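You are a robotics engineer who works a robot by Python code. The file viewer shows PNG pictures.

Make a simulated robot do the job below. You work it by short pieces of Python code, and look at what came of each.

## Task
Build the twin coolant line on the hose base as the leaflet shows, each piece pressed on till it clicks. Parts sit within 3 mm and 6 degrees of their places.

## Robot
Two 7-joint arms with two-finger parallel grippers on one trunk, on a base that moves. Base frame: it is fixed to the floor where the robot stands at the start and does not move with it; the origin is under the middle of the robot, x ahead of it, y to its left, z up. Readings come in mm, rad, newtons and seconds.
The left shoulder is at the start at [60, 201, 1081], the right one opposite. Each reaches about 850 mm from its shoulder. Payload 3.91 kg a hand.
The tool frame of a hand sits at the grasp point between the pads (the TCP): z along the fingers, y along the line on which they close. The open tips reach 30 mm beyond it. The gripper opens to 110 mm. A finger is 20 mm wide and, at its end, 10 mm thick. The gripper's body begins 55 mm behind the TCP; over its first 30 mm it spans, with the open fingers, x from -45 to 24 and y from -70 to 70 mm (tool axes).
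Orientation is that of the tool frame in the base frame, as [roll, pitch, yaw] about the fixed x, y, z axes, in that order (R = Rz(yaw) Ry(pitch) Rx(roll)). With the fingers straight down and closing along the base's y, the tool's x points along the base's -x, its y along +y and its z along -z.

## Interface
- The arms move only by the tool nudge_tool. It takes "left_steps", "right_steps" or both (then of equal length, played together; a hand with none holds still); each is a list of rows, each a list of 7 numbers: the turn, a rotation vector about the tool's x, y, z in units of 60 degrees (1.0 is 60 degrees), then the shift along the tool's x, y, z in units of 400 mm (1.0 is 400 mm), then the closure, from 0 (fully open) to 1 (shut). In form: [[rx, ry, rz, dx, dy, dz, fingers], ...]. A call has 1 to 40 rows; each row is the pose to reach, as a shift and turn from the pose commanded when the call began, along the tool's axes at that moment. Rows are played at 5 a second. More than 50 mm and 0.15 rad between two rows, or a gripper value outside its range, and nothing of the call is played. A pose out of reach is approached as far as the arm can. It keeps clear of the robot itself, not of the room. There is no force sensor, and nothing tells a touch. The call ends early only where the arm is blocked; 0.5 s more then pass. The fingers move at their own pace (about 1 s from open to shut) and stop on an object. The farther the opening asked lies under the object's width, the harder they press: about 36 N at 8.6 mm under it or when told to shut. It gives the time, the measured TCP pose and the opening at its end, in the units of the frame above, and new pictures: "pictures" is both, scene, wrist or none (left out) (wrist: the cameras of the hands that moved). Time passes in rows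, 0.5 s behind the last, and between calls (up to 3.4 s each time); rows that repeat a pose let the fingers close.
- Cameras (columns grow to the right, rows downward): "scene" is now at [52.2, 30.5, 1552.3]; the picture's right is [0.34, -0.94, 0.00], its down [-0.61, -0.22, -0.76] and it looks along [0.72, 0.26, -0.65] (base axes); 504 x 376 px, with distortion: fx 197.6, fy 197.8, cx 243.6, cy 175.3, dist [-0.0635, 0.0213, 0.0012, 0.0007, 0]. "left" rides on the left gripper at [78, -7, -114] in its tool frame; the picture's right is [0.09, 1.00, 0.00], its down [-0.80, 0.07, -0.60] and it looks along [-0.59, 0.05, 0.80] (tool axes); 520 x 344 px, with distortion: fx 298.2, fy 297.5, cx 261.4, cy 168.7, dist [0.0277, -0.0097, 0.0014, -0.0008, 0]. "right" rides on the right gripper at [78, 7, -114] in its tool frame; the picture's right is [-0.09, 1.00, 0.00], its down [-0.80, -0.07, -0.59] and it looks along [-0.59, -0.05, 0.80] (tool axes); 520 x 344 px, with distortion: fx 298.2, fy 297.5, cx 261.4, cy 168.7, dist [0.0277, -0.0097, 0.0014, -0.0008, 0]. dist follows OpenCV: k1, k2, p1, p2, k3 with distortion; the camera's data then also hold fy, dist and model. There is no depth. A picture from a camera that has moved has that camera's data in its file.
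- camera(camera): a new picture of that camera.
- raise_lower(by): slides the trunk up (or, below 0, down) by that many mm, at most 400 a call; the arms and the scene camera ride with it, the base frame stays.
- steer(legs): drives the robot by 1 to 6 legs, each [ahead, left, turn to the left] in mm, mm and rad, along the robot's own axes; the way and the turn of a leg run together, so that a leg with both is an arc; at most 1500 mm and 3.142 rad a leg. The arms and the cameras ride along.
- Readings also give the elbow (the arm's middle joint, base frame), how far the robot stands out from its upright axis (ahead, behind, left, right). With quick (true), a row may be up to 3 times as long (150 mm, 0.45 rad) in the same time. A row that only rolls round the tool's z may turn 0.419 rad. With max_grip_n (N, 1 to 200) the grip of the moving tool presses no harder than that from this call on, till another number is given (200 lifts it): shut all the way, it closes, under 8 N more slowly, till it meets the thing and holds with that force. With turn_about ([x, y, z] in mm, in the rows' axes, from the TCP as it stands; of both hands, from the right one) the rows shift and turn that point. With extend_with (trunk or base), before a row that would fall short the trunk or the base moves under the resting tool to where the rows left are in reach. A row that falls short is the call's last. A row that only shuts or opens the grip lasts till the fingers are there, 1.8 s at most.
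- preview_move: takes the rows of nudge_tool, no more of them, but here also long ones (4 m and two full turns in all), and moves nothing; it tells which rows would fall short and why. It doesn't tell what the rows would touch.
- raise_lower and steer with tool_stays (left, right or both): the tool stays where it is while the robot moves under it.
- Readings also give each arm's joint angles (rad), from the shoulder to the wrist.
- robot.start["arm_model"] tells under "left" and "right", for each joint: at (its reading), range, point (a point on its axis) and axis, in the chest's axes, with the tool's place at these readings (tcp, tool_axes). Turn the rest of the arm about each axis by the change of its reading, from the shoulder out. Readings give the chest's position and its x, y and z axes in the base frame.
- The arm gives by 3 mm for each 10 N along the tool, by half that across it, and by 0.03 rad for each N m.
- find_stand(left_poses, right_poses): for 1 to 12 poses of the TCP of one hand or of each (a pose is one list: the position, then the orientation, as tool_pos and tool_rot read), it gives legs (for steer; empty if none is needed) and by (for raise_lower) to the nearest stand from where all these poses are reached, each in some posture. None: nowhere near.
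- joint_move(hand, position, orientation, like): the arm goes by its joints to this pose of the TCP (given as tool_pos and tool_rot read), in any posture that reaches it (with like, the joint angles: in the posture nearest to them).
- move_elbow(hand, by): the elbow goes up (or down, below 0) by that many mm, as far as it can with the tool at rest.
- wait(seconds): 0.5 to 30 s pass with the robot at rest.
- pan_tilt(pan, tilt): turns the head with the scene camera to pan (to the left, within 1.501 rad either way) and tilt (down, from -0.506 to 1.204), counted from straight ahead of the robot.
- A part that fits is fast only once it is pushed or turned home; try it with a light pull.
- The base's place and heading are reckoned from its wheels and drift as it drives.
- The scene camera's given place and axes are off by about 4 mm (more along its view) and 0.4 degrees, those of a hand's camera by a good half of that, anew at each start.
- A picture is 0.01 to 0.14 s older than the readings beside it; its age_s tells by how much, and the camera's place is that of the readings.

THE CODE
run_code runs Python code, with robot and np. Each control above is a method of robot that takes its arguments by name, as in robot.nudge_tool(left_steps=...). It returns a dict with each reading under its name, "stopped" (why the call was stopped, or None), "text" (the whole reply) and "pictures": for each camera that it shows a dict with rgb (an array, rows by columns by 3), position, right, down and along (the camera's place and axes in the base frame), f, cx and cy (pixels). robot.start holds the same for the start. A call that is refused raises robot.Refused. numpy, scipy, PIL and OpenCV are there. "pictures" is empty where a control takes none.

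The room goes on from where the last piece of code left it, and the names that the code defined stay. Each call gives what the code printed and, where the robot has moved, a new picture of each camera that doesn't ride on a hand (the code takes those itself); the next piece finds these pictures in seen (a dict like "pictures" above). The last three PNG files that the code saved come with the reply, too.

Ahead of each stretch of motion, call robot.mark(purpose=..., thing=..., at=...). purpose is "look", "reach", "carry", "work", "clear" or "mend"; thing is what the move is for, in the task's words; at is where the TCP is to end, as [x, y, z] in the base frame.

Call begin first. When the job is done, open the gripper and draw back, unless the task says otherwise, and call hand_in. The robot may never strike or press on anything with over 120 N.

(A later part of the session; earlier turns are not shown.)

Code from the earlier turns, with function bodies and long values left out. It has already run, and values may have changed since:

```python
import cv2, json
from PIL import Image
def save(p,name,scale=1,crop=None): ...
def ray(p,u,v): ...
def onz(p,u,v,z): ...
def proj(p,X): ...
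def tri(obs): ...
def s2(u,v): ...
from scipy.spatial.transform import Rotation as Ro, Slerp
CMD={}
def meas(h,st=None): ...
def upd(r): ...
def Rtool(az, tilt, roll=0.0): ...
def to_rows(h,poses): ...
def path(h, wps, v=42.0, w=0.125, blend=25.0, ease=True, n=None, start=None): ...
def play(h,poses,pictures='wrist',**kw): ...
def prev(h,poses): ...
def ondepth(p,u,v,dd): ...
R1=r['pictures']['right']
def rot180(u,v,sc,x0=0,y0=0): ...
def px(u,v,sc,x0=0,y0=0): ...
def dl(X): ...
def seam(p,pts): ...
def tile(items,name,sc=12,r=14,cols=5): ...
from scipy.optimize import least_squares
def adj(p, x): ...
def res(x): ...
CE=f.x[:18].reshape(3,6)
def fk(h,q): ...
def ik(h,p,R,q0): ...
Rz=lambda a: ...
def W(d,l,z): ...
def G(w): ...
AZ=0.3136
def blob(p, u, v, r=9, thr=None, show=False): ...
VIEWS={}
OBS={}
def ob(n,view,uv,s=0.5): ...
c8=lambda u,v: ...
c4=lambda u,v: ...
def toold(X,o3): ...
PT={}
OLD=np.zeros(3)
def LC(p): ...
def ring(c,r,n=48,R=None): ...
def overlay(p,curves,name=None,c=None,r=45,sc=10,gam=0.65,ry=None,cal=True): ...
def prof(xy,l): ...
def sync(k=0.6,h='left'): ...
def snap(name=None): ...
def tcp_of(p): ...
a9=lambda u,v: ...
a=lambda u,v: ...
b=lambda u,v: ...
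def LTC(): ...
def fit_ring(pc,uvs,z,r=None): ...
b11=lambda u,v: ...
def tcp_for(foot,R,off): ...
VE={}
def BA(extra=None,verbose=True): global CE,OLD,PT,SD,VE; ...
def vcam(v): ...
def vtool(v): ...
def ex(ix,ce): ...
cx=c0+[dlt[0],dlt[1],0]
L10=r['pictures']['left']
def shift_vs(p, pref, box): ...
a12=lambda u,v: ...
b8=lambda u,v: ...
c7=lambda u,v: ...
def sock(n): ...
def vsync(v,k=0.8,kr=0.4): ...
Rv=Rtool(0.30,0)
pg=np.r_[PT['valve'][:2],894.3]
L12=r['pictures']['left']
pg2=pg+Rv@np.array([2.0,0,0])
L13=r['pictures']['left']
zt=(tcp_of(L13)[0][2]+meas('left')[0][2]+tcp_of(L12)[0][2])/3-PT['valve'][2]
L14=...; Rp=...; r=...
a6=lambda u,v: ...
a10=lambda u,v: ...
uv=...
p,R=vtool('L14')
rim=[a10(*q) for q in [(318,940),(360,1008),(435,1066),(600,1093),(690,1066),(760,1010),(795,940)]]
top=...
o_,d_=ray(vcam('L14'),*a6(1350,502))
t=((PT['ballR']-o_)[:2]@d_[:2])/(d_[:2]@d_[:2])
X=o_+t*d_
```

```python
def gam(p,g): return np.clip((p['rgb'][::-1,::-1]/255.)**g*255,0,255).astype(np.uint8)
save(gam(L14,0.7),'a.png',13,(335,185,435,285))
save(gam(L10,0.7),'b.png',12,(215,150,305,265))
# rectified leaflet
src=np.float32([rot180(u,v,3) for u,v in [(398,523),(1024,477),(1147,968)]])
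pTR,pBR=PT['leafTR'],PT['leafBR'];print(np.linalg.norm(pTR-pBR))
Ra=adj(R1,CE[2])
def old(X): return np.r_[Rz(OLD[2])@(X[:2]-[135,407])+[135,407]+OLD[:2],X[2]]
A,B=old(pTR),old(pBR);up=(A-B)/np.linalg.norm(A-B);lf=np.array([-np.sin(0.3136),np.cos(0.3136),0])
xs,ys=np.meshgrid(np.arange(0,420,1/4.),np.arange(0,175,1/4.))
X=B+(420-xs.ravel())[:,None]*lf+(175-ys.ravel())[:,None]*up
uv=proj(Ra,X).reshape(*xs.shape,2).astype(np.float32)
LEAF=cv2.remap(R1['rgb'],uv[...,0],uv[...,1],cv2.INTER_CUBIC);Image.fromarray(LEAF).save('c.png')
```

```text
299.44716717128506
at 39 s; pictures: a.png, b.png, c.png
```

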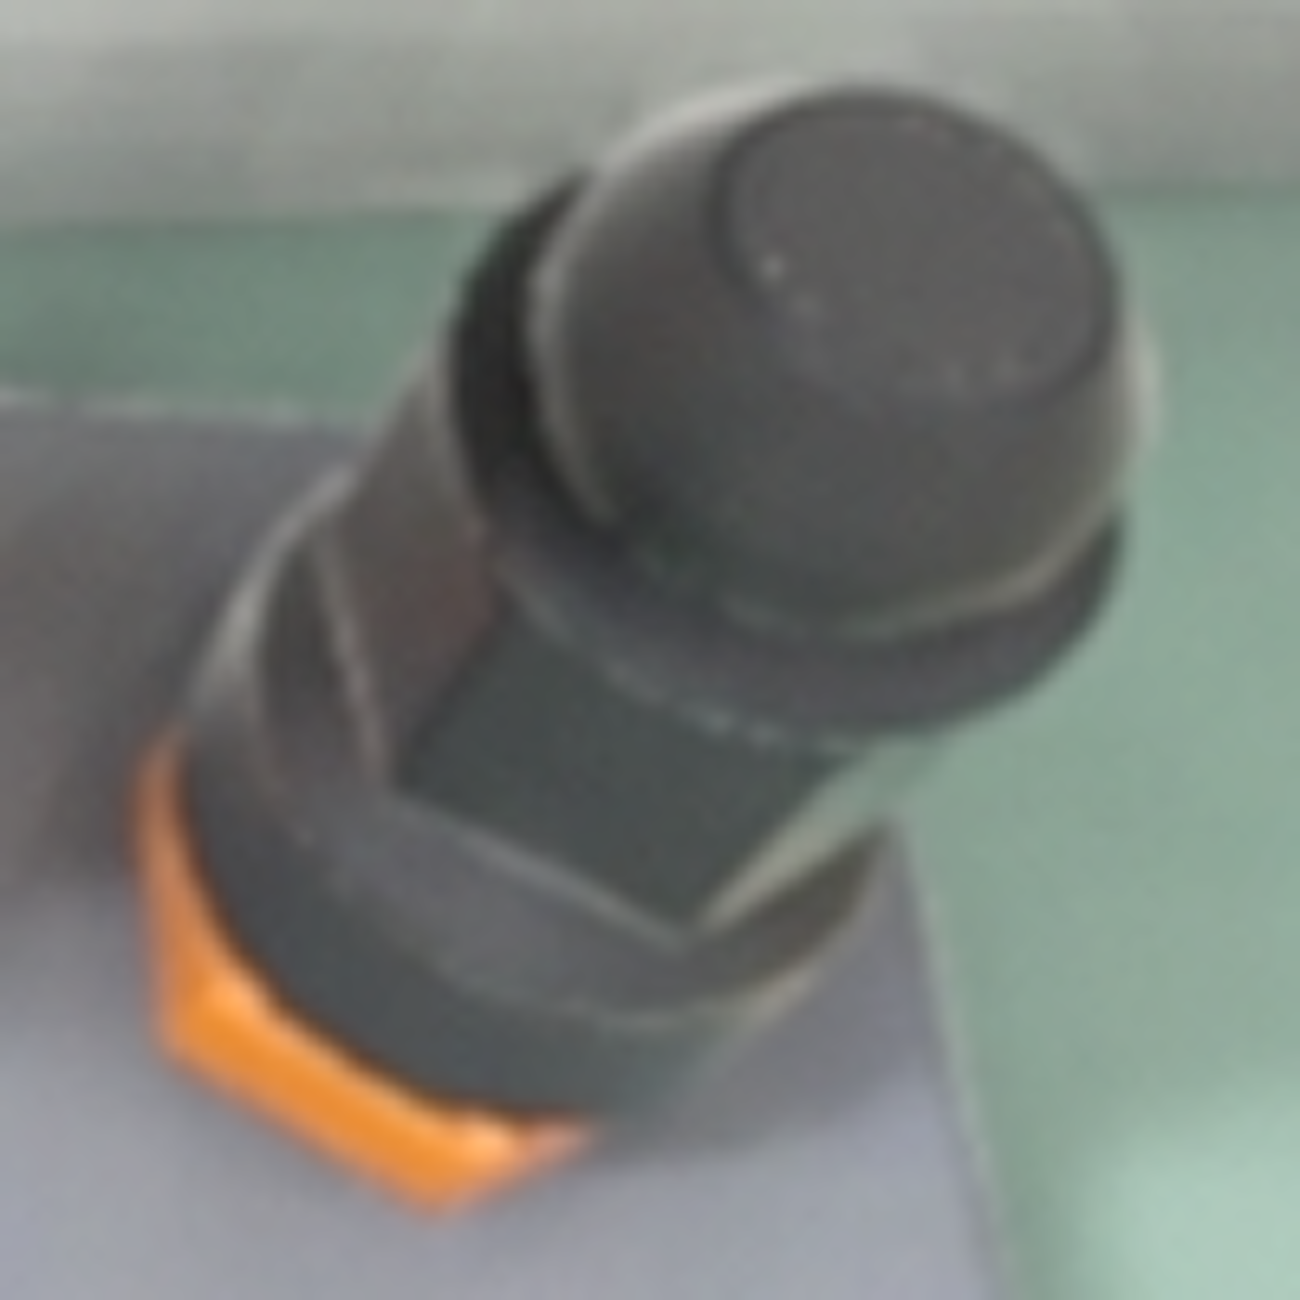

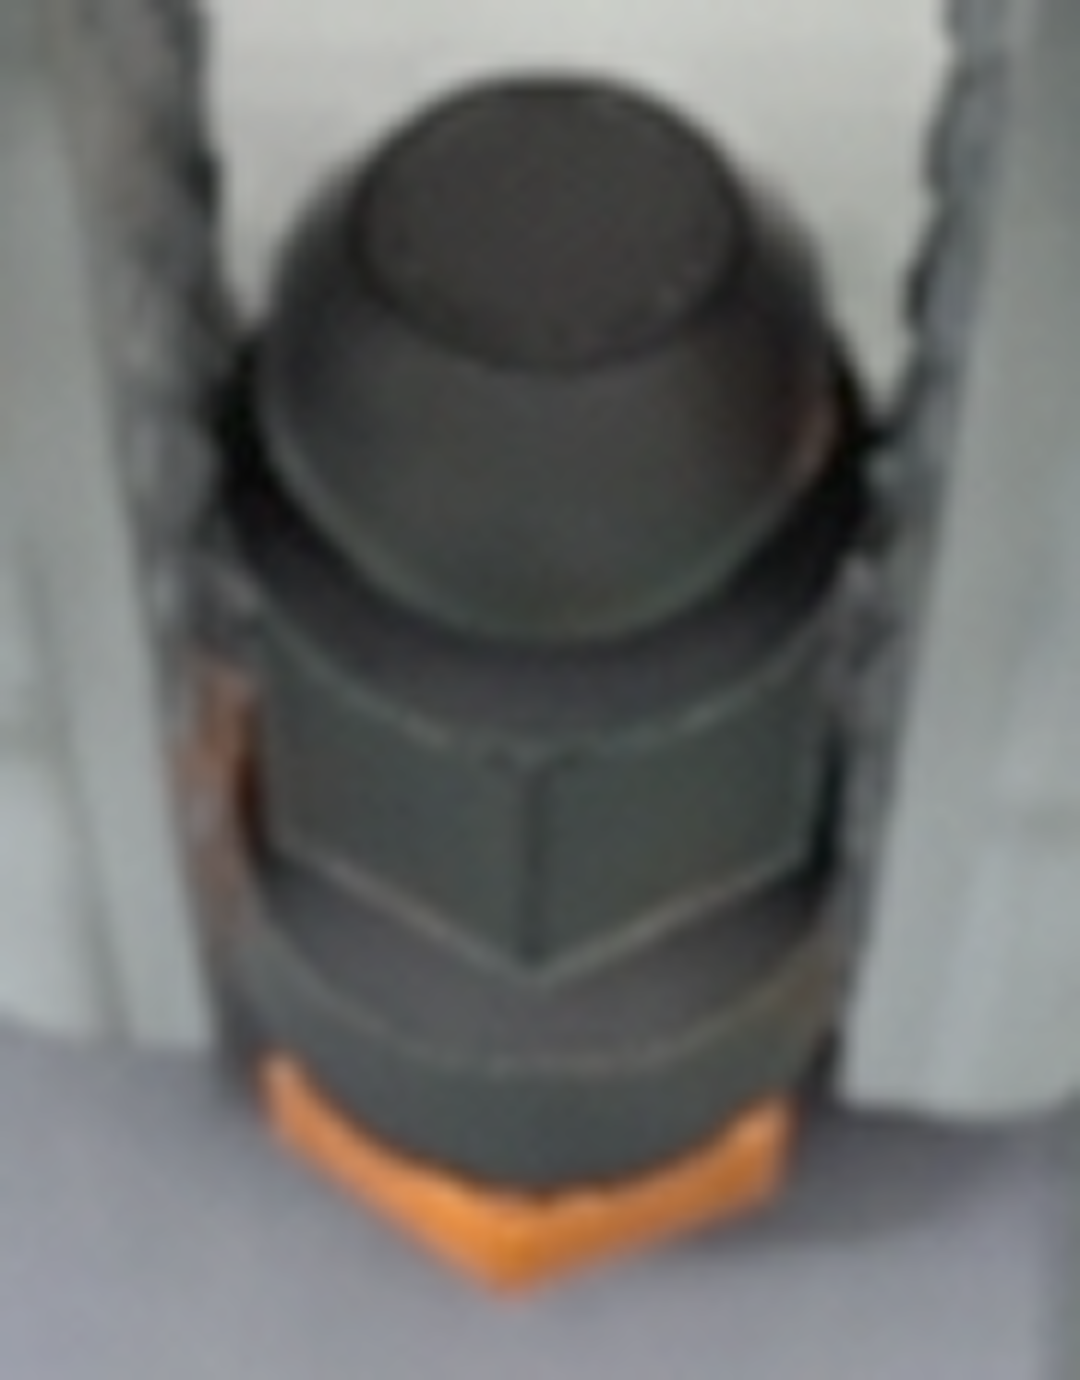

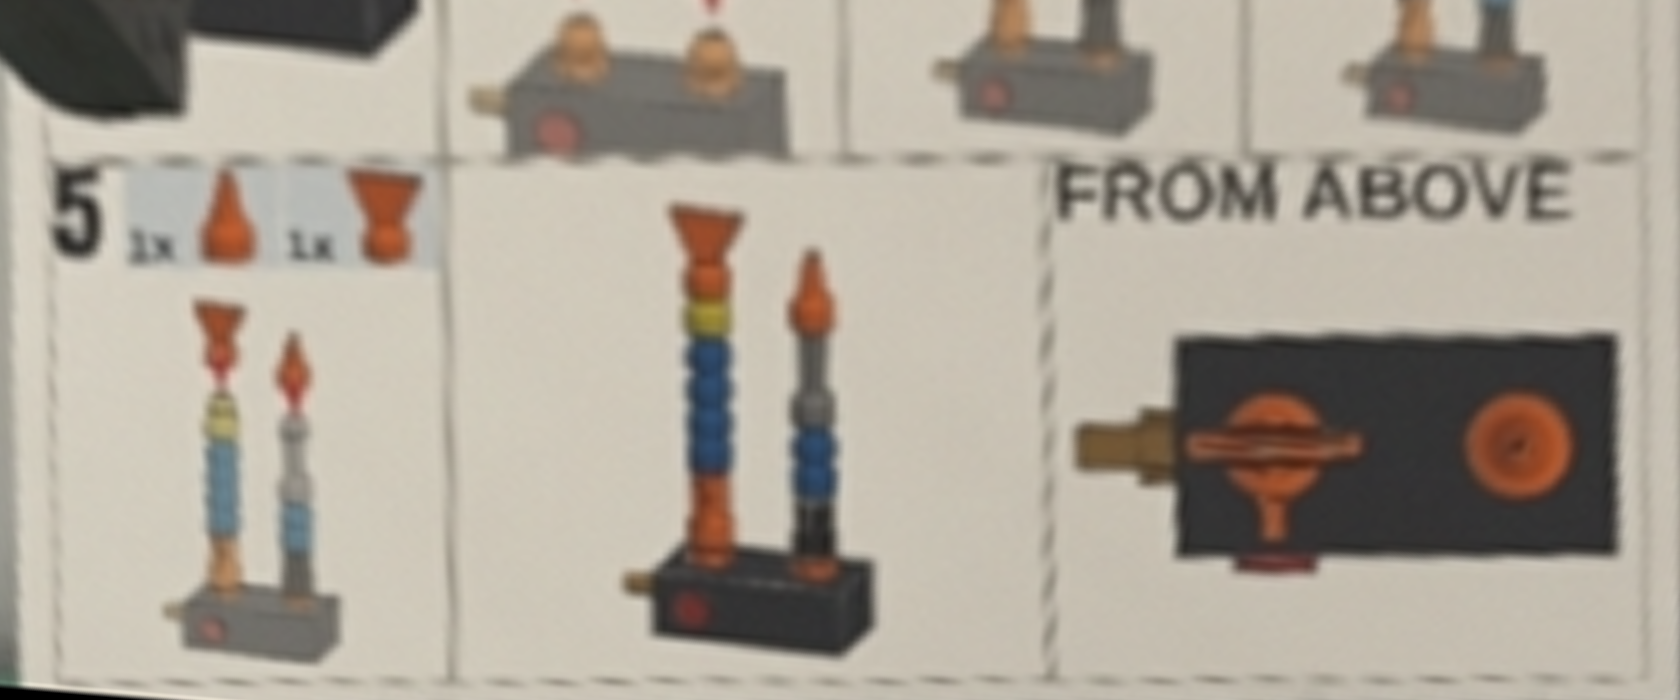

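```python
A13=lambda u,v:rot180(u,v,13,335,185);B12=lambda u,v:rot180(u,v,12,215,150)
def fit_circle3(views,x0):
    def f(x):
        return np.concatenate([[np.linalg.norm(onz(pc,u,v,x[2])[:2]-x[:2])-x[3] for u,v in uvs] for pc,uvs in views])
    s=least_squares(f,x0);sd=np.sqrt(np.diag(np.linalg.inv(s.jac.T@s.jac)))*0.2;return s.x,sd
c10,c14=vcam('L10'),vcam('L14');bR=PT['ballR']
for n,q14,q10 in [('foot',[(187,750),(190,820),(225,925),(280,1005),(360,1075),(450,1112),(540,1124)],[(292,1055),(340,1115),(430,1172),(540,1197),(650,1180),(730,1135),(775,1095)]),
  ('shoulder',[(255,720),(305,835),(430,950),(540,1005),(650,1022),(740,1010),(830,945)],[(290,965),(370,1030),(460,1062),(560,1070),(670,1052),(760,1005)]),
  ('top',[(710,210),(760,115),(860,88),(1000,125),(1095,215),(1118,300),(1060,385),(950,410),(760,315)],[(350,225),(410,115),(545,72),(680,115),(750,230),(690,335),(550,378),(410,335)])]:
    x,sd=fit_circle3([(c14,[A13(*q) for q in q14]),(c10,[B12(*q) for q in q10])],np.r_[bR[:2],bR[2]+(38 if n=='top' else -8),12]);print(n,(x-np.r_[bR,0]).round(2),sd.round(2))
print(tri([(c14,*A13(688,943)),(c10,*B12(535,980))])[0]-bR)
print('blueL top',[dl(onz(vcam('L4'),458.68,129.54,z)) for z in (953,956,959,962)])
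```

```text
foot [ -0.31  -0.18 -11.82  12.74] [0.23 0.09 0.66 0.19]
shoulder [-0.24 -0.06  0.82 12.98] [0.3  0.12 0.51 0.22]
top [ 2.900e-01 -3.000e-02  3.827e+01  6.540e+00] [0.18 0.07 0.22 0.05]
[-11.69451658  -3.13099671   6.57712115]
blueL top [array([733.3, 286.1, 953. ]), array([731.9, 283.7, 956. ]), array([730.5, 281.3, 959. ]), array([729., 279., 962.])]
at 39 s; pictures: none, as the robot has not moved
```

```python
INS=12.0
def press(thing,view,ball,off,R,over=9.,pull=3.,boxes=None):
    global cx,seat,Lp,Lq
    p,Rm=vtool(view) if isinstance(view,str) else view
    dlt=np.array(ball)-(p+Rm@off);seat=-dlt[2]+INS
    cx=CMD['left'][0]+[dlt[0],dlt[1],0];print('trim',dlt.round(2),'seat',round(seat,1))
    robot.mark(purpose='work',thing=thing,at=(p+dlt-[0,0,INS]).round().tolist())
    gap=seat-INS
    ds=list(np.linspace(0,gap,max(2,int(round(gap/4)))+1)[1:])+[gap+4,gap+8,seat-1,seat+2,seat+over*0.55,seat+over*0.8,seat+over,seat+over]
    r=play('left',[(cx-[0,0,d],R,1) for d in ds]);Lp=r['pictures']['left']
    zp=(meas('left')[0][2]+tcp_of(Lp)[0][2])/2;print('travel',round(p[2]-zp,1),'expected',round(seat,1))
    return p[2]-zp
def pull(R,by=3.,s=None):
    global Lq
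    s=seat if s is None else s
    r=play('left',[(cx-[0,0,d],R,1) for d in (s+4,s,s-by*0.6,s-by,s-by)]);Lq=r['pictures']['left']
def pair(a,b,name='a.png',box=(120,130,440,335),sc=3.5):
    Image.fromarray(np.vstack([cv2.resize(q['rgb'][::-1,::-1][box[1]:box[3],box[0]:box[2]],None,fx=sc,fy=sc,interpolation=cv2.INTER_CUBIC) for q in (a,b)])).save(name)
def box_at(p,X,r=14):
    u,v=proj(LC(p),X)[0].round().astype(int);return (u-r,v-r,u+r,v+r)
tr=press('orange valve','L14',PT['ballL'],np.array([0.5,-0.5,34.6]),Rp)
if abs(tr-seat)<2.5:
    pull(Rp)
    print('base',shift_vs(Lq,Lp,box_at(Lp,PT['hexR'])),'piece',shift_vs(Lq,Lp,(240,150,278,190)))
    pair(Lp,Lq)
else: pair(L14,Lp)
```

```text
trim [ 1.61  0.17 -9.18] seat 21.2
left t 41.0 stopped None pos [876.7 485.7 936.4] err [0.6 0.6 9.1] rot err [ 0.0056 -0.0051  0.0036] w 25.4
travel 19.8 expected 21.2
left t 42.1 stopped None pos [876.9 485.7 936.4] err [ 0.8  0.6 -2.9] rot err [0.0032 0.0026 0.0016] w 25.4
base [-0.06  0.11] piece [ 0.06 -0.83]
at 42 s; pictures: scene, a.png
```

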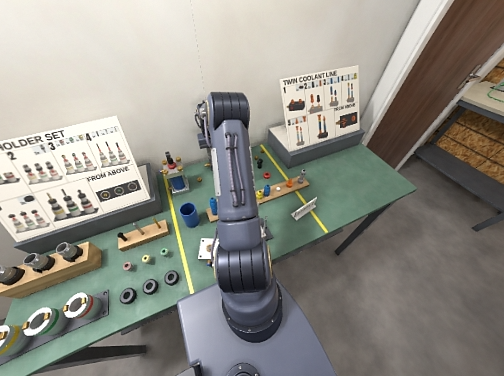

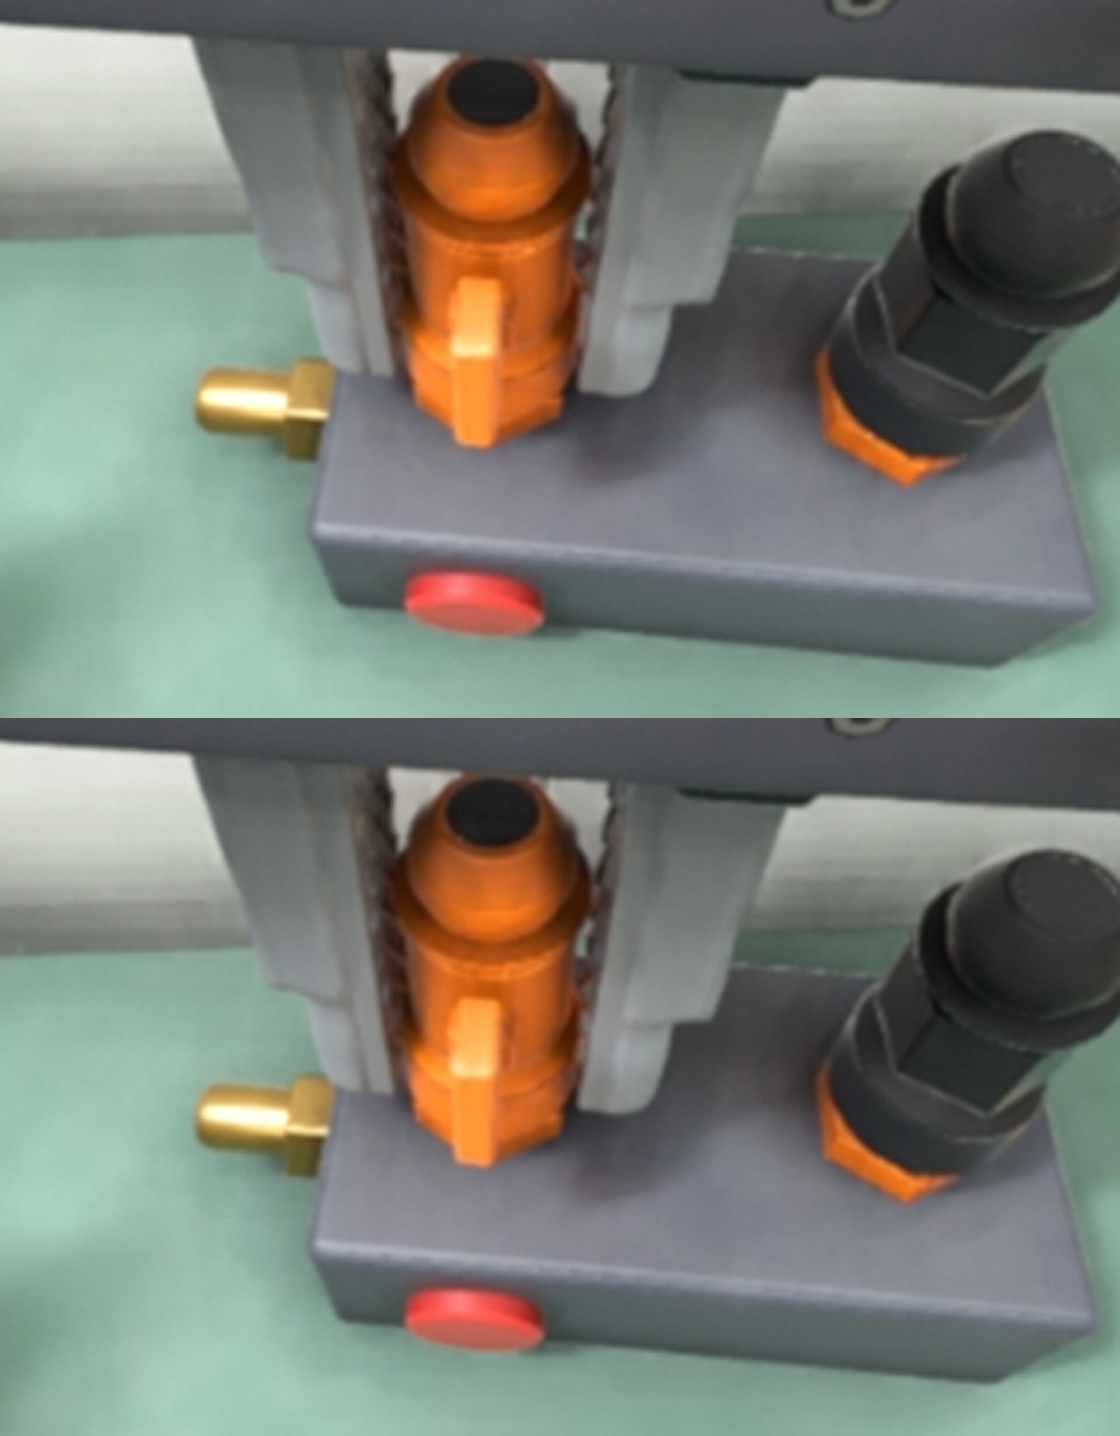

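```python
def track(p,pref_name,n,r=11):
    # find point n in picture p by warping its patch from a reference view
    ref=VIEWS[pref_name][0];cr=vcam(pref_name);u0=[o for o in OBS[n] if o[0]==pref_name][0][1:3]
    X=PT[n];pc=LC(p);g=np.array([X,X+[6,0,0],X+[0,6,0]])
    a_=proj(cr,g);a_+=np.array(u0)-a_[0];b_=proj(pc,g)
    M=cv2.getAffineTransform(a_.astype(np.float32),b_.astype(np.float32))
    w=dict(rgb=cv2.warpAffine(ref['rgb'],M,(520,344),flags=cv2.INTER_CUBIC))
    u,v=b_[0].round().astype(int);return b_[0]+shift_vs(p,w,(u-r,v-r,u+r,v+r))
def solve_view(name,p,obs,ref=None):
    VIEWS[name]=(p,1,0)
    X=np.array([PT[n] for n in obs]);uv=np.array(list(obs.values()))
    f=least_squares(lambda x:np.r_[((proj(adj(p,CE[1]+x),X)-uv)/.5).ravel(),x/[.002,.002,.002,.8,.8,.8]],np.zeros(6),x_scale=[.002]*3+[1]*3)
    VE[name]=f.x;print(name,'res',(f.fun[:-6]*.5).round(1));return vtool(name)
obs={n:track(Lp,'L14',n,8) for n in ('hexR','cFL','cFR','cFLb')}
p,R=solve_view('Lp2',Lp,obs);print(p,'travel',vtool('L14')[0][2]-p[2],'ball in tool',R.T@(PT['ballL']-p),'az',np.arctan2(-R[1,0],-R[0,0]))
print('valve slip in hand',shift_vs(Lp,L14,(240,150,278,190)))
```

```text
Lp2 res [ 0.3  0.1  0.4  0.3 -0.5 -0.5 -0.2  0.3]
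[876.88482979 485.15258541 935.47763191] travel 19.689623693445583 ball in tool [ 0.05679208  0.11168159 24.09435714] az 0.17279814535592927
valve slip in hand [0.03 1.06]
at 42 s; pictures: none, as the robot has not moved
```

```python
Lp0=Lp;seat=19.7
r=play('left',[(cx-[0,0,seat+d],Rp,1) for d in (2,7,11,13,13)]);Lp=r['pictures']['left']
print('base',shift_vs(Lp,Lp0,box_at(Lp0,PT['hexR'])),'piece',shift_vs(Lp,Lp0,(240,150,278,190)))
pull(Rp,3.8)
print('base',shift_vs(Lq,Lp0,box_at(Lp0,PT['hexR'])),'piece',shift_vs(Lq,Lp0,(240,150,278,190)))
pair(Lp,Lq)
```

```text
left t 43.3 stopped None pos [877.1 486.1 935. ] err [ 1.   1.  10.2] rot err [ 0.0034 -0.0045  0.0036] w 25.5
base [-0.81  0.15] piece [-0.07  0.29]
left t 44.4 stopped None pos [877.5 486.1 935.1] err [ 1.4  1.  -6.5] rot err [0.0015 0.0064 0.0026] w 25.4
base [-0.82  0.21] piece [-0.01  0.35]
at 45 s; pictures: scene, a.png
```

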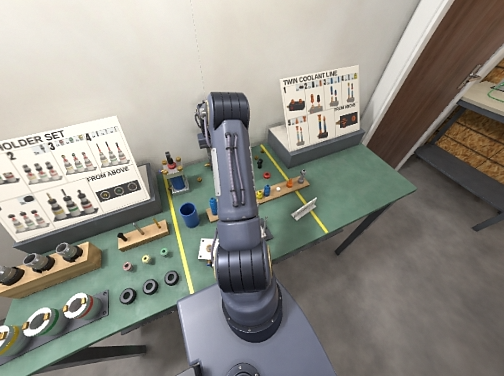

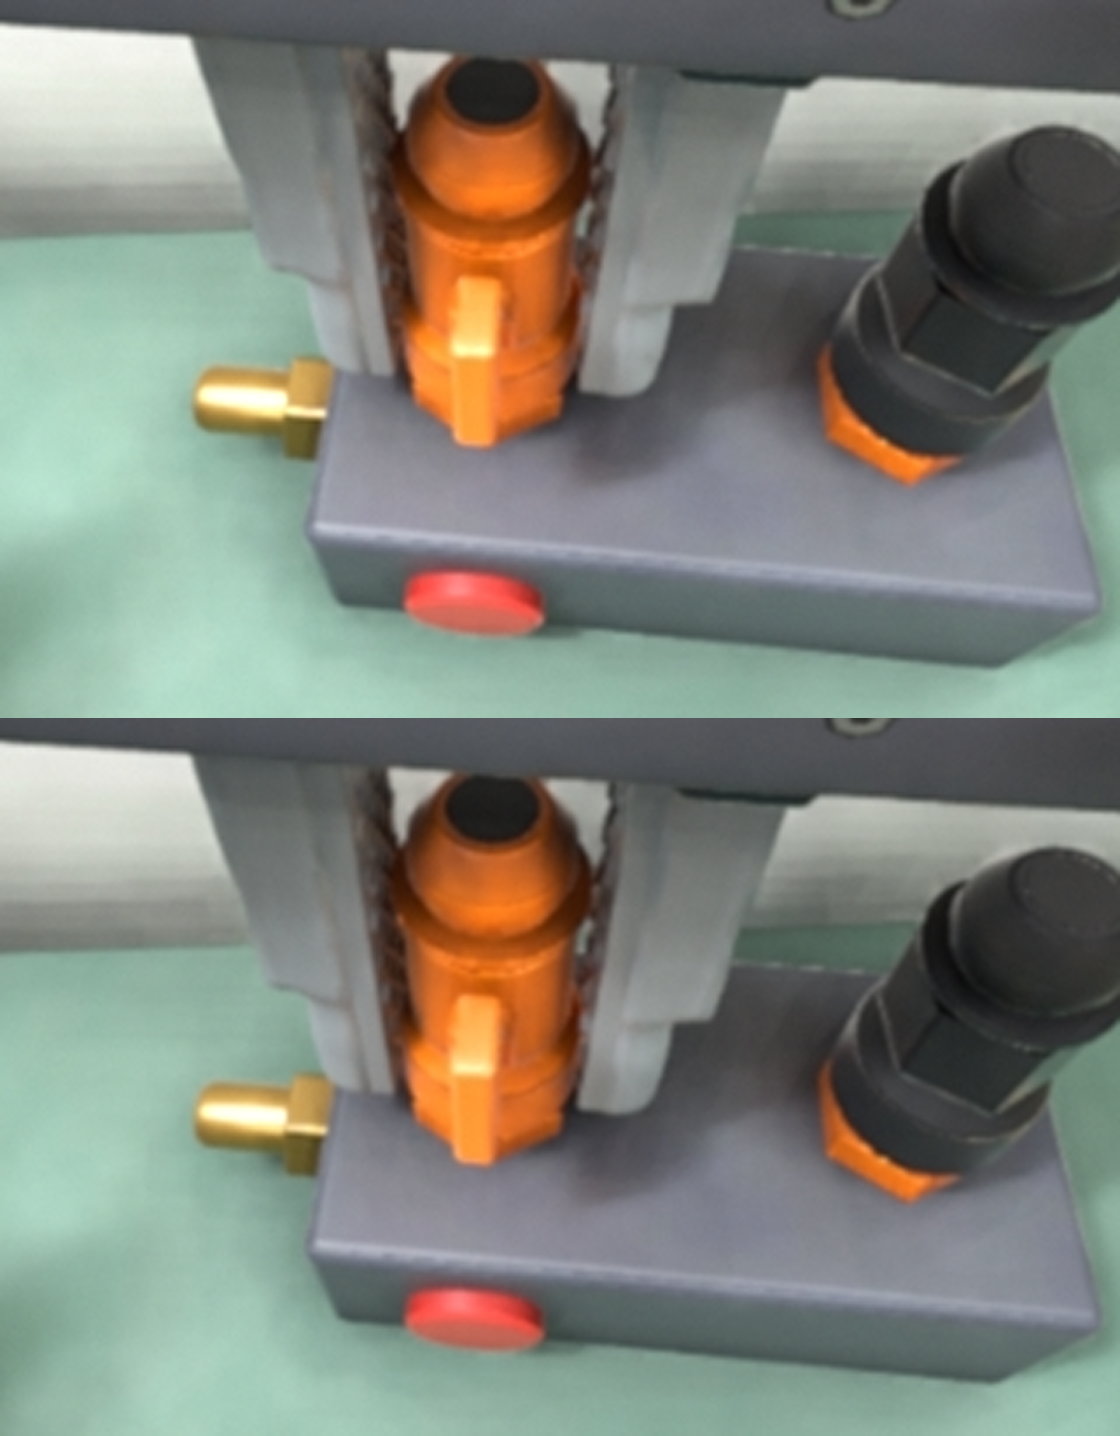

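```python
PT['blackB']=PT['ballR']+[0.29,-0.03,38.27];OBS['blackB']=[('L14',*proj(vcam('L14'),PT['blackB'])[0],.5)]
bx={'top':(245,175,275,198),'wing':(254,108,272,125),'wingb':(254,80,272,98),'flange':(240,135,280,152)}
for nm,q in (('Lp0',Lp0),('Lp',Lp),('Lq',Lq)):
    obs={n:track(q,'L14',n,8) for n in ('hexR','cFL','cFR','cFLb')};obs['blackB']=track(q,'L14','blackB',14)
    p,R=solve_view('tmp',q,obs);print(nm,p.round(2),'ball in tool',(R.T@(PT['ballL']-p)).round(2),R[:,2].round(4),{k:shift_vs(q,L14,b_).tolist() for k,b_ in bx.items()})
    print('   base scale',np.linalg.norm(obs['hexR']-obs['cFL']).round(2),shift_vs(q,Lp0,(305,95,345,115)))
del VIEWS['tmp']
print('px per mm up in hand',[(proj(LTC(),np.array(X)-[0,0,1])-proj(LTC(),X))[0].round(2) for X in ([0,0,-23.4],[24,0,-7.6],[24,0,17.6])],'per mm -x',[(proj(LTC(),np.array(X)-[1,0,0])-proj(LTC(),X))[0].round(2) for X in ([0,0,-23.4],[24,0,-7.6],[24,0,17.6])])
Image.fromarray(np.hstack([cv2.resize(q['rgb'][::-1,::-1][195:275,225:297],None,fx=8,fy=8,interpolation=cv2.INTER_CUBIC) for q in (Lp0,Lp,Lq)])).save('a.png')
```

```text
tmp res [ 0.1  0.1  0.4  0.4 -0.7 -0.5 -0.2  0.4  0.4 -0.1]
Lp0 [876.93 485.24 935.23] ball in tool [ 0.11  0.05 23.85] [ 0.0021  0.0014 -1.    ] {'top': [0.03, 0.83], 'wing': [-0.23, 0.85], 'wingb': [2.11, 9.65], 'flange': [-0.35, 0.79]}
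   base scale 170.66 [-0.01  0.09]
tmp res [-0.1 -0.   0.3  0.4 -0.8 -0.3  0.   0.5  0.5 -0.4]
Lp [876.99 485.34 934.51] ball in tool [ 0.19 -0.03 23.12] [ 0.0023  0.0014 -1.    ] {'top': [0.74, 1.12], 'wing': [-0.03, 0.88], 'wingb': [2.15, 10.11], 'flange': [-0.39, 1.1]}
   base scale 171.31 [0.07 0.34]
tmp res [-0.3 -0.   0.2  0.4 -1.  -0.5  0.2  0.6  0.8 -0.1]
Lq [877.46 485.32 934.32] ball in tool [ 0.41  0.05 22.94] [-8.2e-03  2.0e-04 -1.0e+00] {'top': [0.98, 1.24], 'wing': [0.03, 0.76], 'wingb': [2.74, 10.66], 'flange': [-0.08, 1.28]}
   base scale 171.09 [0.36 0.9 ]
px per mm up in hand [array([-0.01,  1.71]), array([0.03, 1.19]), array([0.02, 0.86])] per mm -x [array([-0.22,  1.98]), array([-0.25,  2.41]), array([-0.21,  2.16])]
at 45 s; pictures: a.png
```

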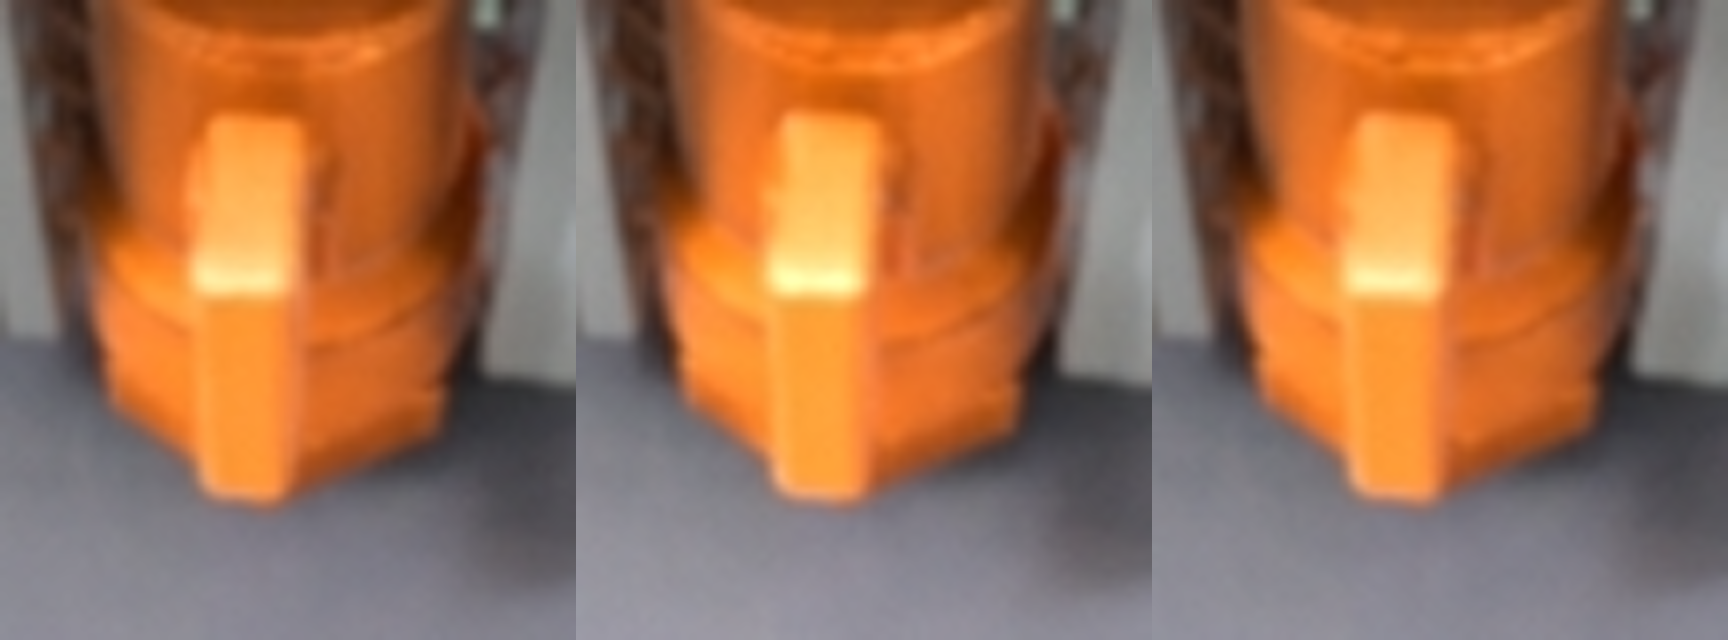

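```python
def release(thing,R,s,w=40,up=60):
    pn=cx-[0,0,s]
    robot.mark(purpose='clear',thing=thing,at=(pn+[0,0,up]).round().tolist())
    play('left',[(pn,R,1),(pn,R,G(w))],pictures='none');return pn
pn=release('orange valve',Rp,20.7)
pv=PT['blueS'];Rv=Rtool(AZ+1.13,0)
robot.mark(purpose='reach',thing='short blue hose piece',at=[*pv[:2].round().tolist(),894])
ps=path('left',[(pn+[0,0,70],Rp,G(40)),(W(915,165,1032),Rtool(AZ+0.1,0),G(40)),(W(790,90,1030),Rtool(AZ+0.75,0),G(40)),(np.r_[pv[:2],968],Rv,G(40))],v=40,blend=22)
r=play('left',ps+[ps[-1]],pictures='both');L15=r['pictures']['left'];print(r['left_joint angles'])
save(L15['rgb'][::-1,::-1],'l.png',3)
def hole(p,X,rad=4.85,pc=None,show=False):
    # centre of a piece's dark top hole near the predicted place (edge fit along rays)
    pc=pc or LC(p);rg=proj(pc,ring(X,rad,25))[:-1];c0=proj(pc,X)[0];dirs=rg-c0
    im=p['rgb'].astype(np.float32);m=im.max(2)*0.5+im.mean(2)*0.5;c=c0.copy()
    for it in range(4):
        s=np.linspace(0.2,1.7,61);E=[]
        for d in dirs:
            q=c+s[:,None]*d;val=cv2.remap(m,q[:,0].astype(np.float32)[None],q[:,1].astype(np.float32)[None],cv2.INTER_CUBIC)[0]
            g=np.convolve(np.gradient(val),np.ones(5)/5,'same');g[:3]=0;g[-3:]=0;E.append(c+s[g.argmax()]*d)
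        E=np.array(E);f=least_squares(lambda x:(x[:2]+x[2]*dirs-E).ravel(),np.r_[c,1],loss='soft_l1',f_scale=.4);c=f.x[:2]
    print('  hole',c.round(2),'moved',(c-c0).round(1),'scale',f.x[2].round(3),'rms',f.fun.std().round(2));return c
obs={n:hole(L15,PT[n]) for n in ('blueS','yellow')}
```

```text
left t 45.6 stopped None pos [878.3 485.3 935.8] err [ 2.2  0.2 -1. ] rot err [0.0035 0.0067 0.0026] w 40.4
left t 48.9 stopped None pos [679.5 278.4 966.9] err [ 1.4  1.6 -1.1] rot err [0.0043 0.0021 0.001 ] w 40.4
[0.407, 0.168, -0.436, 1.927, -0.227, 0.817, 2.021]
  hole [261.64 104.54] moved [-2.  -1.3] scale 1.019 rms 0.16
  hole [279.13 133.45] moved [-1.9 -1.3] scale 0.982 rms 0.14
at 49 s; pictures: scene, l.png
```

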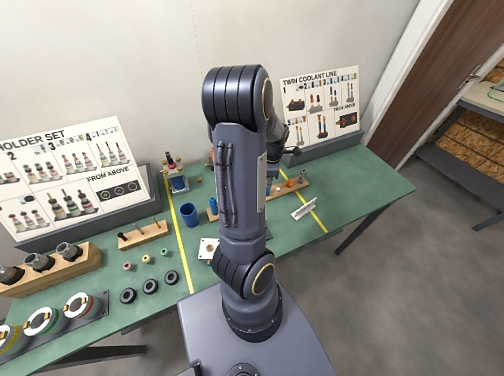

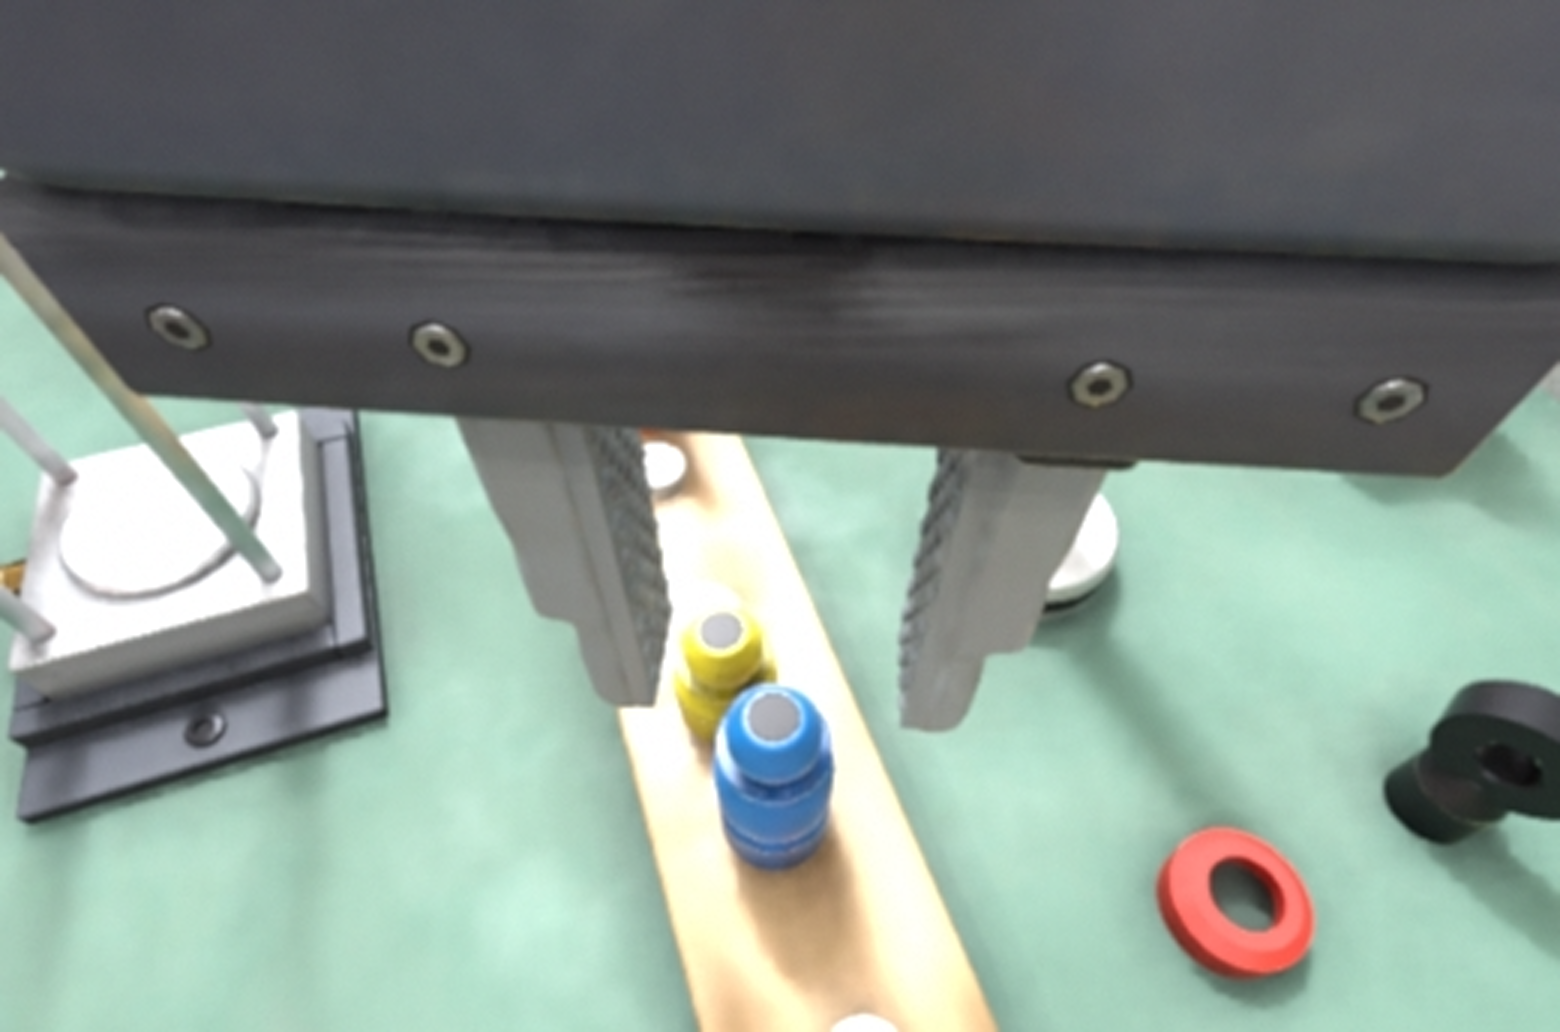

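```python
solve_view('L15',L15,obs);vsync('L15',0.8,0.3)
pg=np.r_[PT['blueS'][:2],895.]
r=play('left',path('left',[(np.r_[pg[:2],940],Rv,G(38)),(pg,Rv,G(38))],v=22,blend=8)+[(pg,Rv,G(38))]);L16=r['pictures']['left']
def inhand_top(p,ztop_tool,guess=(0,0)):
    uv=hole(p,np.array([*guess,ztop_tool]),pc=LTC());return onz(LTC(),*uv,ztop_tool)
zt=(tcp_of(L16)[0][2]+meas('left')[0][2])/2-PT['blueS'][2]
top=inhand_top(L16,zt);print(top)
Image.fromarray(overlay(L16,sock('blueS'),r=80,ry=70,sc=7,gam=1)).save('a.png')
```

```text
L15 res [ 0.  -0.   0.2  0.2]
left t 50.4 stopped None pos [678.4 278.4 895.9] err [0.3 1.6 0.9] rot err [-0.0018  0.0018 -0.001 ] w 38.4
  hole [259.15 181.37] moved [-0.4 -0.7] scale 1.158 rms 1.21
[  0.34852722  -0.18450069 -19.97156597]
at 50 s; pictures: scene, a.png
```

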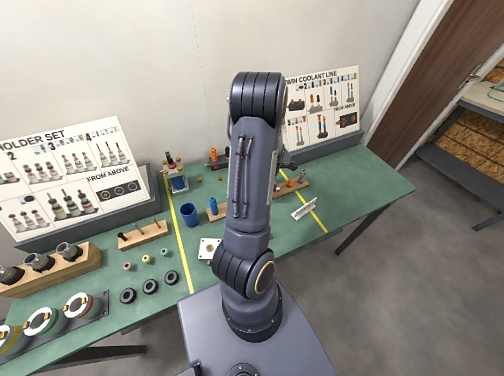

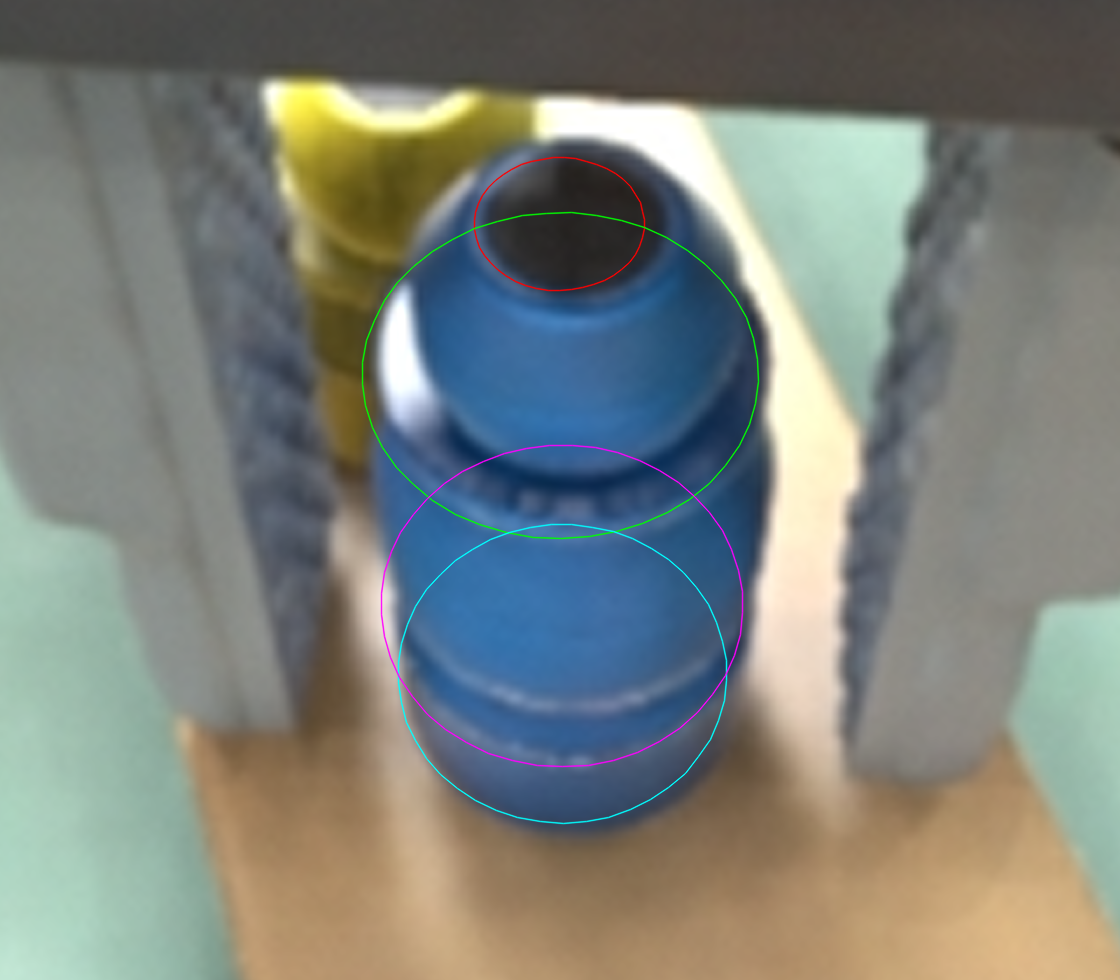

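```python
r=play('left',[(pg,Rv,1.0),(pg,Rv,1.0)]);L17=r['pictures']['left']
RACK=860.2
zg=(tcp_of(L16)[0][2]+tcp_of(L17)[0][2]+meas('left')[0][2])/3
if 20<r['left_gripper_width']<29:
    sync(0.4)
    Rp=Rtool(0.22,0)
    off=np.array([0.5,-0.4,zg-RACK]);print(off)
    tB=tcp_for(PT['blackB']+[0,0,12],Rp,off)
    robot.mark(purpose='carry',thing='short blue hose piece',at=(tB-[0,0,24]).round().tolist())
    ps=path('left',[(pg+[0,0,60],Rv,1),(W(765,72,1040),Rtool(AZ+0.85,0),1),(W(880,110,1048),Rtool(AZ+0.2,0),1),(tB+[0,0,42],Rp,1),(tB,Rp,1)],v=36,blend=18)
    r=play('left',ps+[ps[-1]],pictures='both');L18=r['pictures']['left'];print(r['left_joint angles'])
    save(L18['rgb'][::-1,::-1],'l.png',6,(80,130,340,344))
```

```text
left t 51.6 stopped None pos [677.5 276.6 895.8] err [-0.6 -0.2  0.8] rot err [-0.0018  0.0018 -0.001 ] w 25.5
[ 0.5        -0.4        34.94263112]
left t 56.0 stopped None pos [888.7 422.  995.6] err [ 0.1 -0.2 -1. ] rot err [0.0004 0.0001 0.0046] w 25.5
[1.0, 0.525, -0.438, 1.084, 0.148, 1.229, 0.12]
at 56 s; pictures: scene, l.png
```

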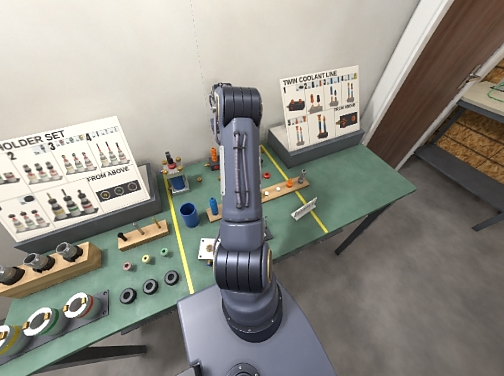

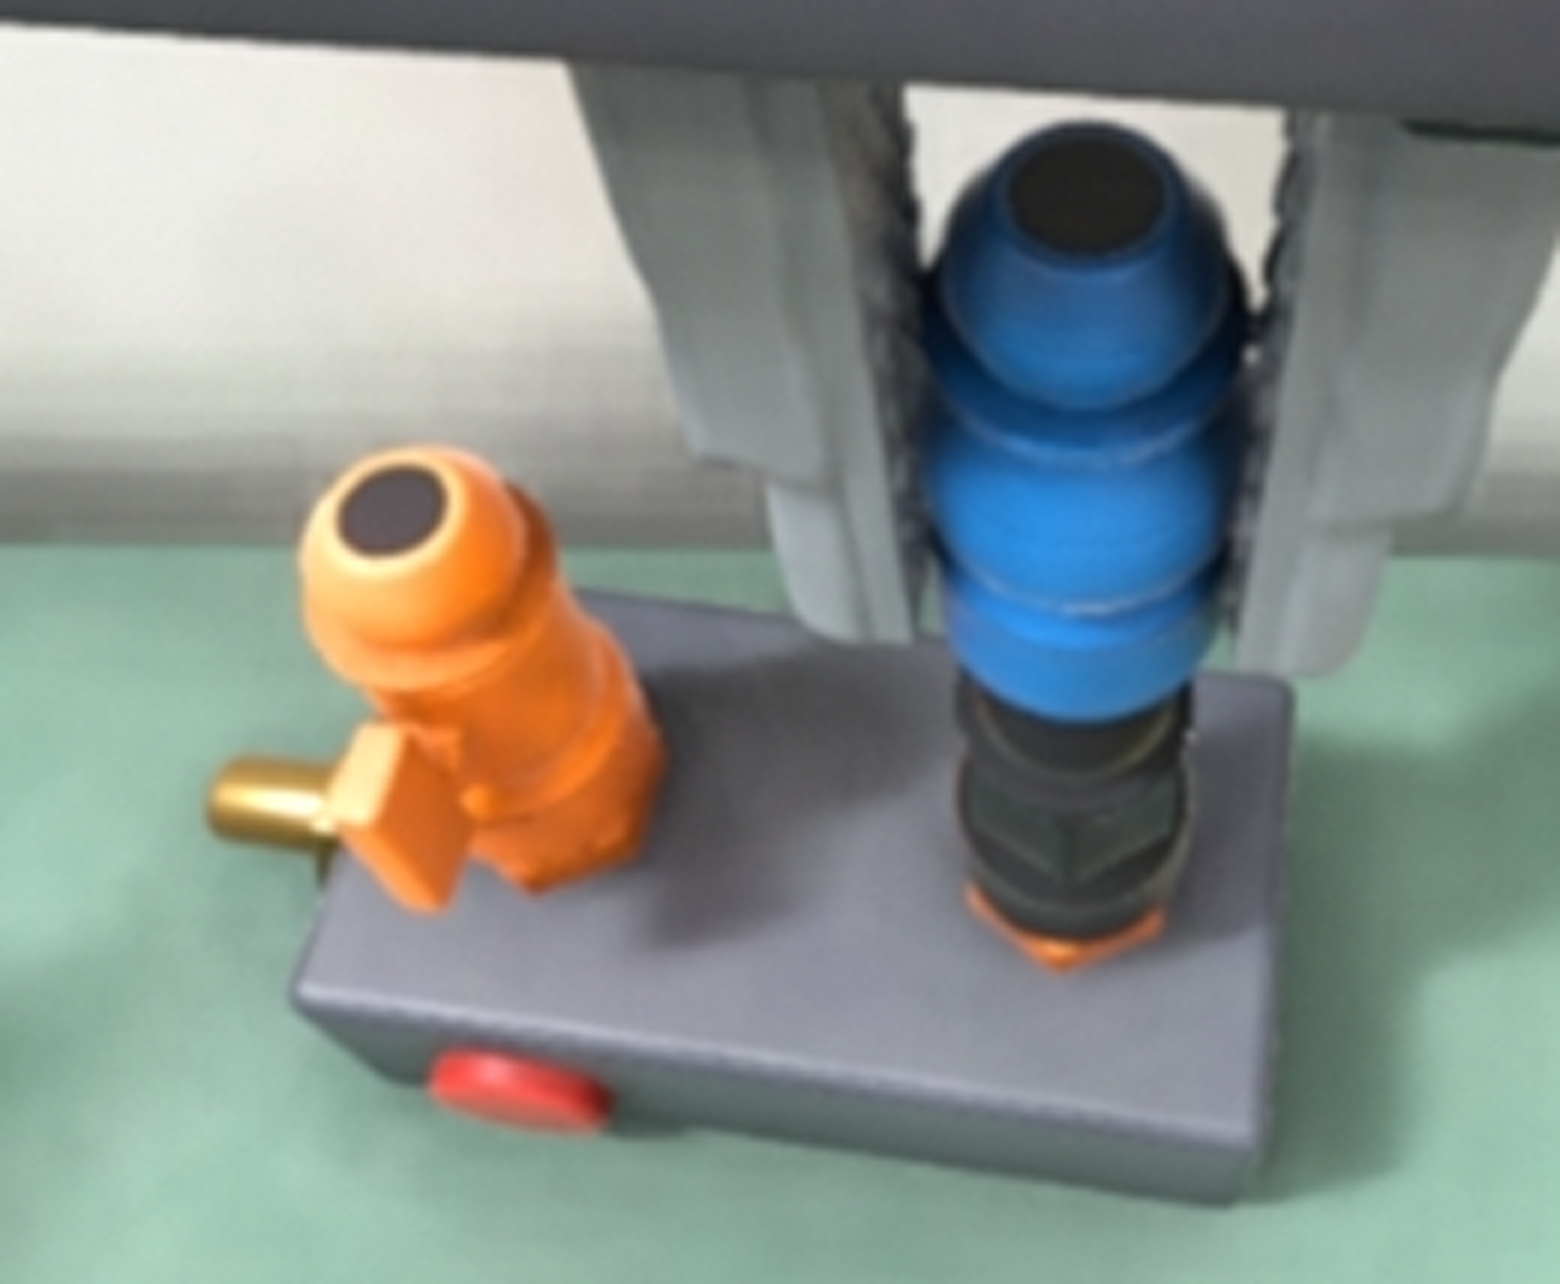

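```python
a6=lambda u,v:rot180(u,v,6,80,130)
obs={n:np.array(a6(*uv)) for n,uv in dict(hexR=(1060,972),hexL=(535,893),cFL=(288,994),cFR=(1264,1152),cRR=(1299,680),cFRb=(1234,1207),cFLb=(385,1077)).items()}
p,R=solve_view('L18',L18,obs);print(p,meas('left')[0],R[:,2])
def on_axis(pc,uv,xy):
    o_,d_=ray(pc,*uv);t=((np.array(xy[:2])-o_[:2])@d_[:2])/(d_[:2]@d_[:2]);return o_+t*d_
uv=hole(L18,PT['ballL']+[0,0,46.5],pc=vcam('L18'));X=on_axis(vcam('L18'),uv,PT['ballL']);print('valve top',X-PT['ballL'])
PT['valveB']=X;OBS['valveB']=[('L18',*uv,.3)]
for z_ in (-20.4,-19.9): print(onz(LTC(),*a6(1086,195),z_), fit_ring(LTC(),[a6(*q) for q in [(950,640),(980,685),(1030,713),(1085,722),(1140,712),(1190,680),(1213,640)]],z_+55.4))
print('ball in tool',R.T@(PT['blackB']-p))
zb=PT['blackB'][2]
Image.fromarray(overlay(vcam('L18'),prof(PT['blackB'],[(zb-7.5,10),(zb-13.5,12),(zb-37.5,13),(zb-50,12.7)]),r=35,ry=40,sc=12,cal=False,gam=.6)).save('a.png')
```

```text
L18 res [-0.3  0.1  0.1 -0.2  0.  -0.6  0.4  0.9  0.2 -0.4 -0.7  0.3  0.2 -0.1]
[889.48006511 422.26849762 996.00694675] [888.7 422.  995.6] [-0.00290612 -0.00320342 -0.99999065]
  hole [374.09 128.34] moved [0.1 1.2] scale 1.021 rms 0.13
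valve top [ 0.2334169  -0.15930795 47.61761204]
[  0.89889782  -0.51464637 -20.4       ] (array([ 1.26, -0.5 , 12.62]), np.float64(0.15))
[  0.49377749  -0.48473293 -19.9       ] (array([ 1.01, -0.48, 12.66]), np.float64(0.15))
ball in tool [ 1.18027467 -0.15400238 46.38345697]
at 56 s; pictures: a.png
```

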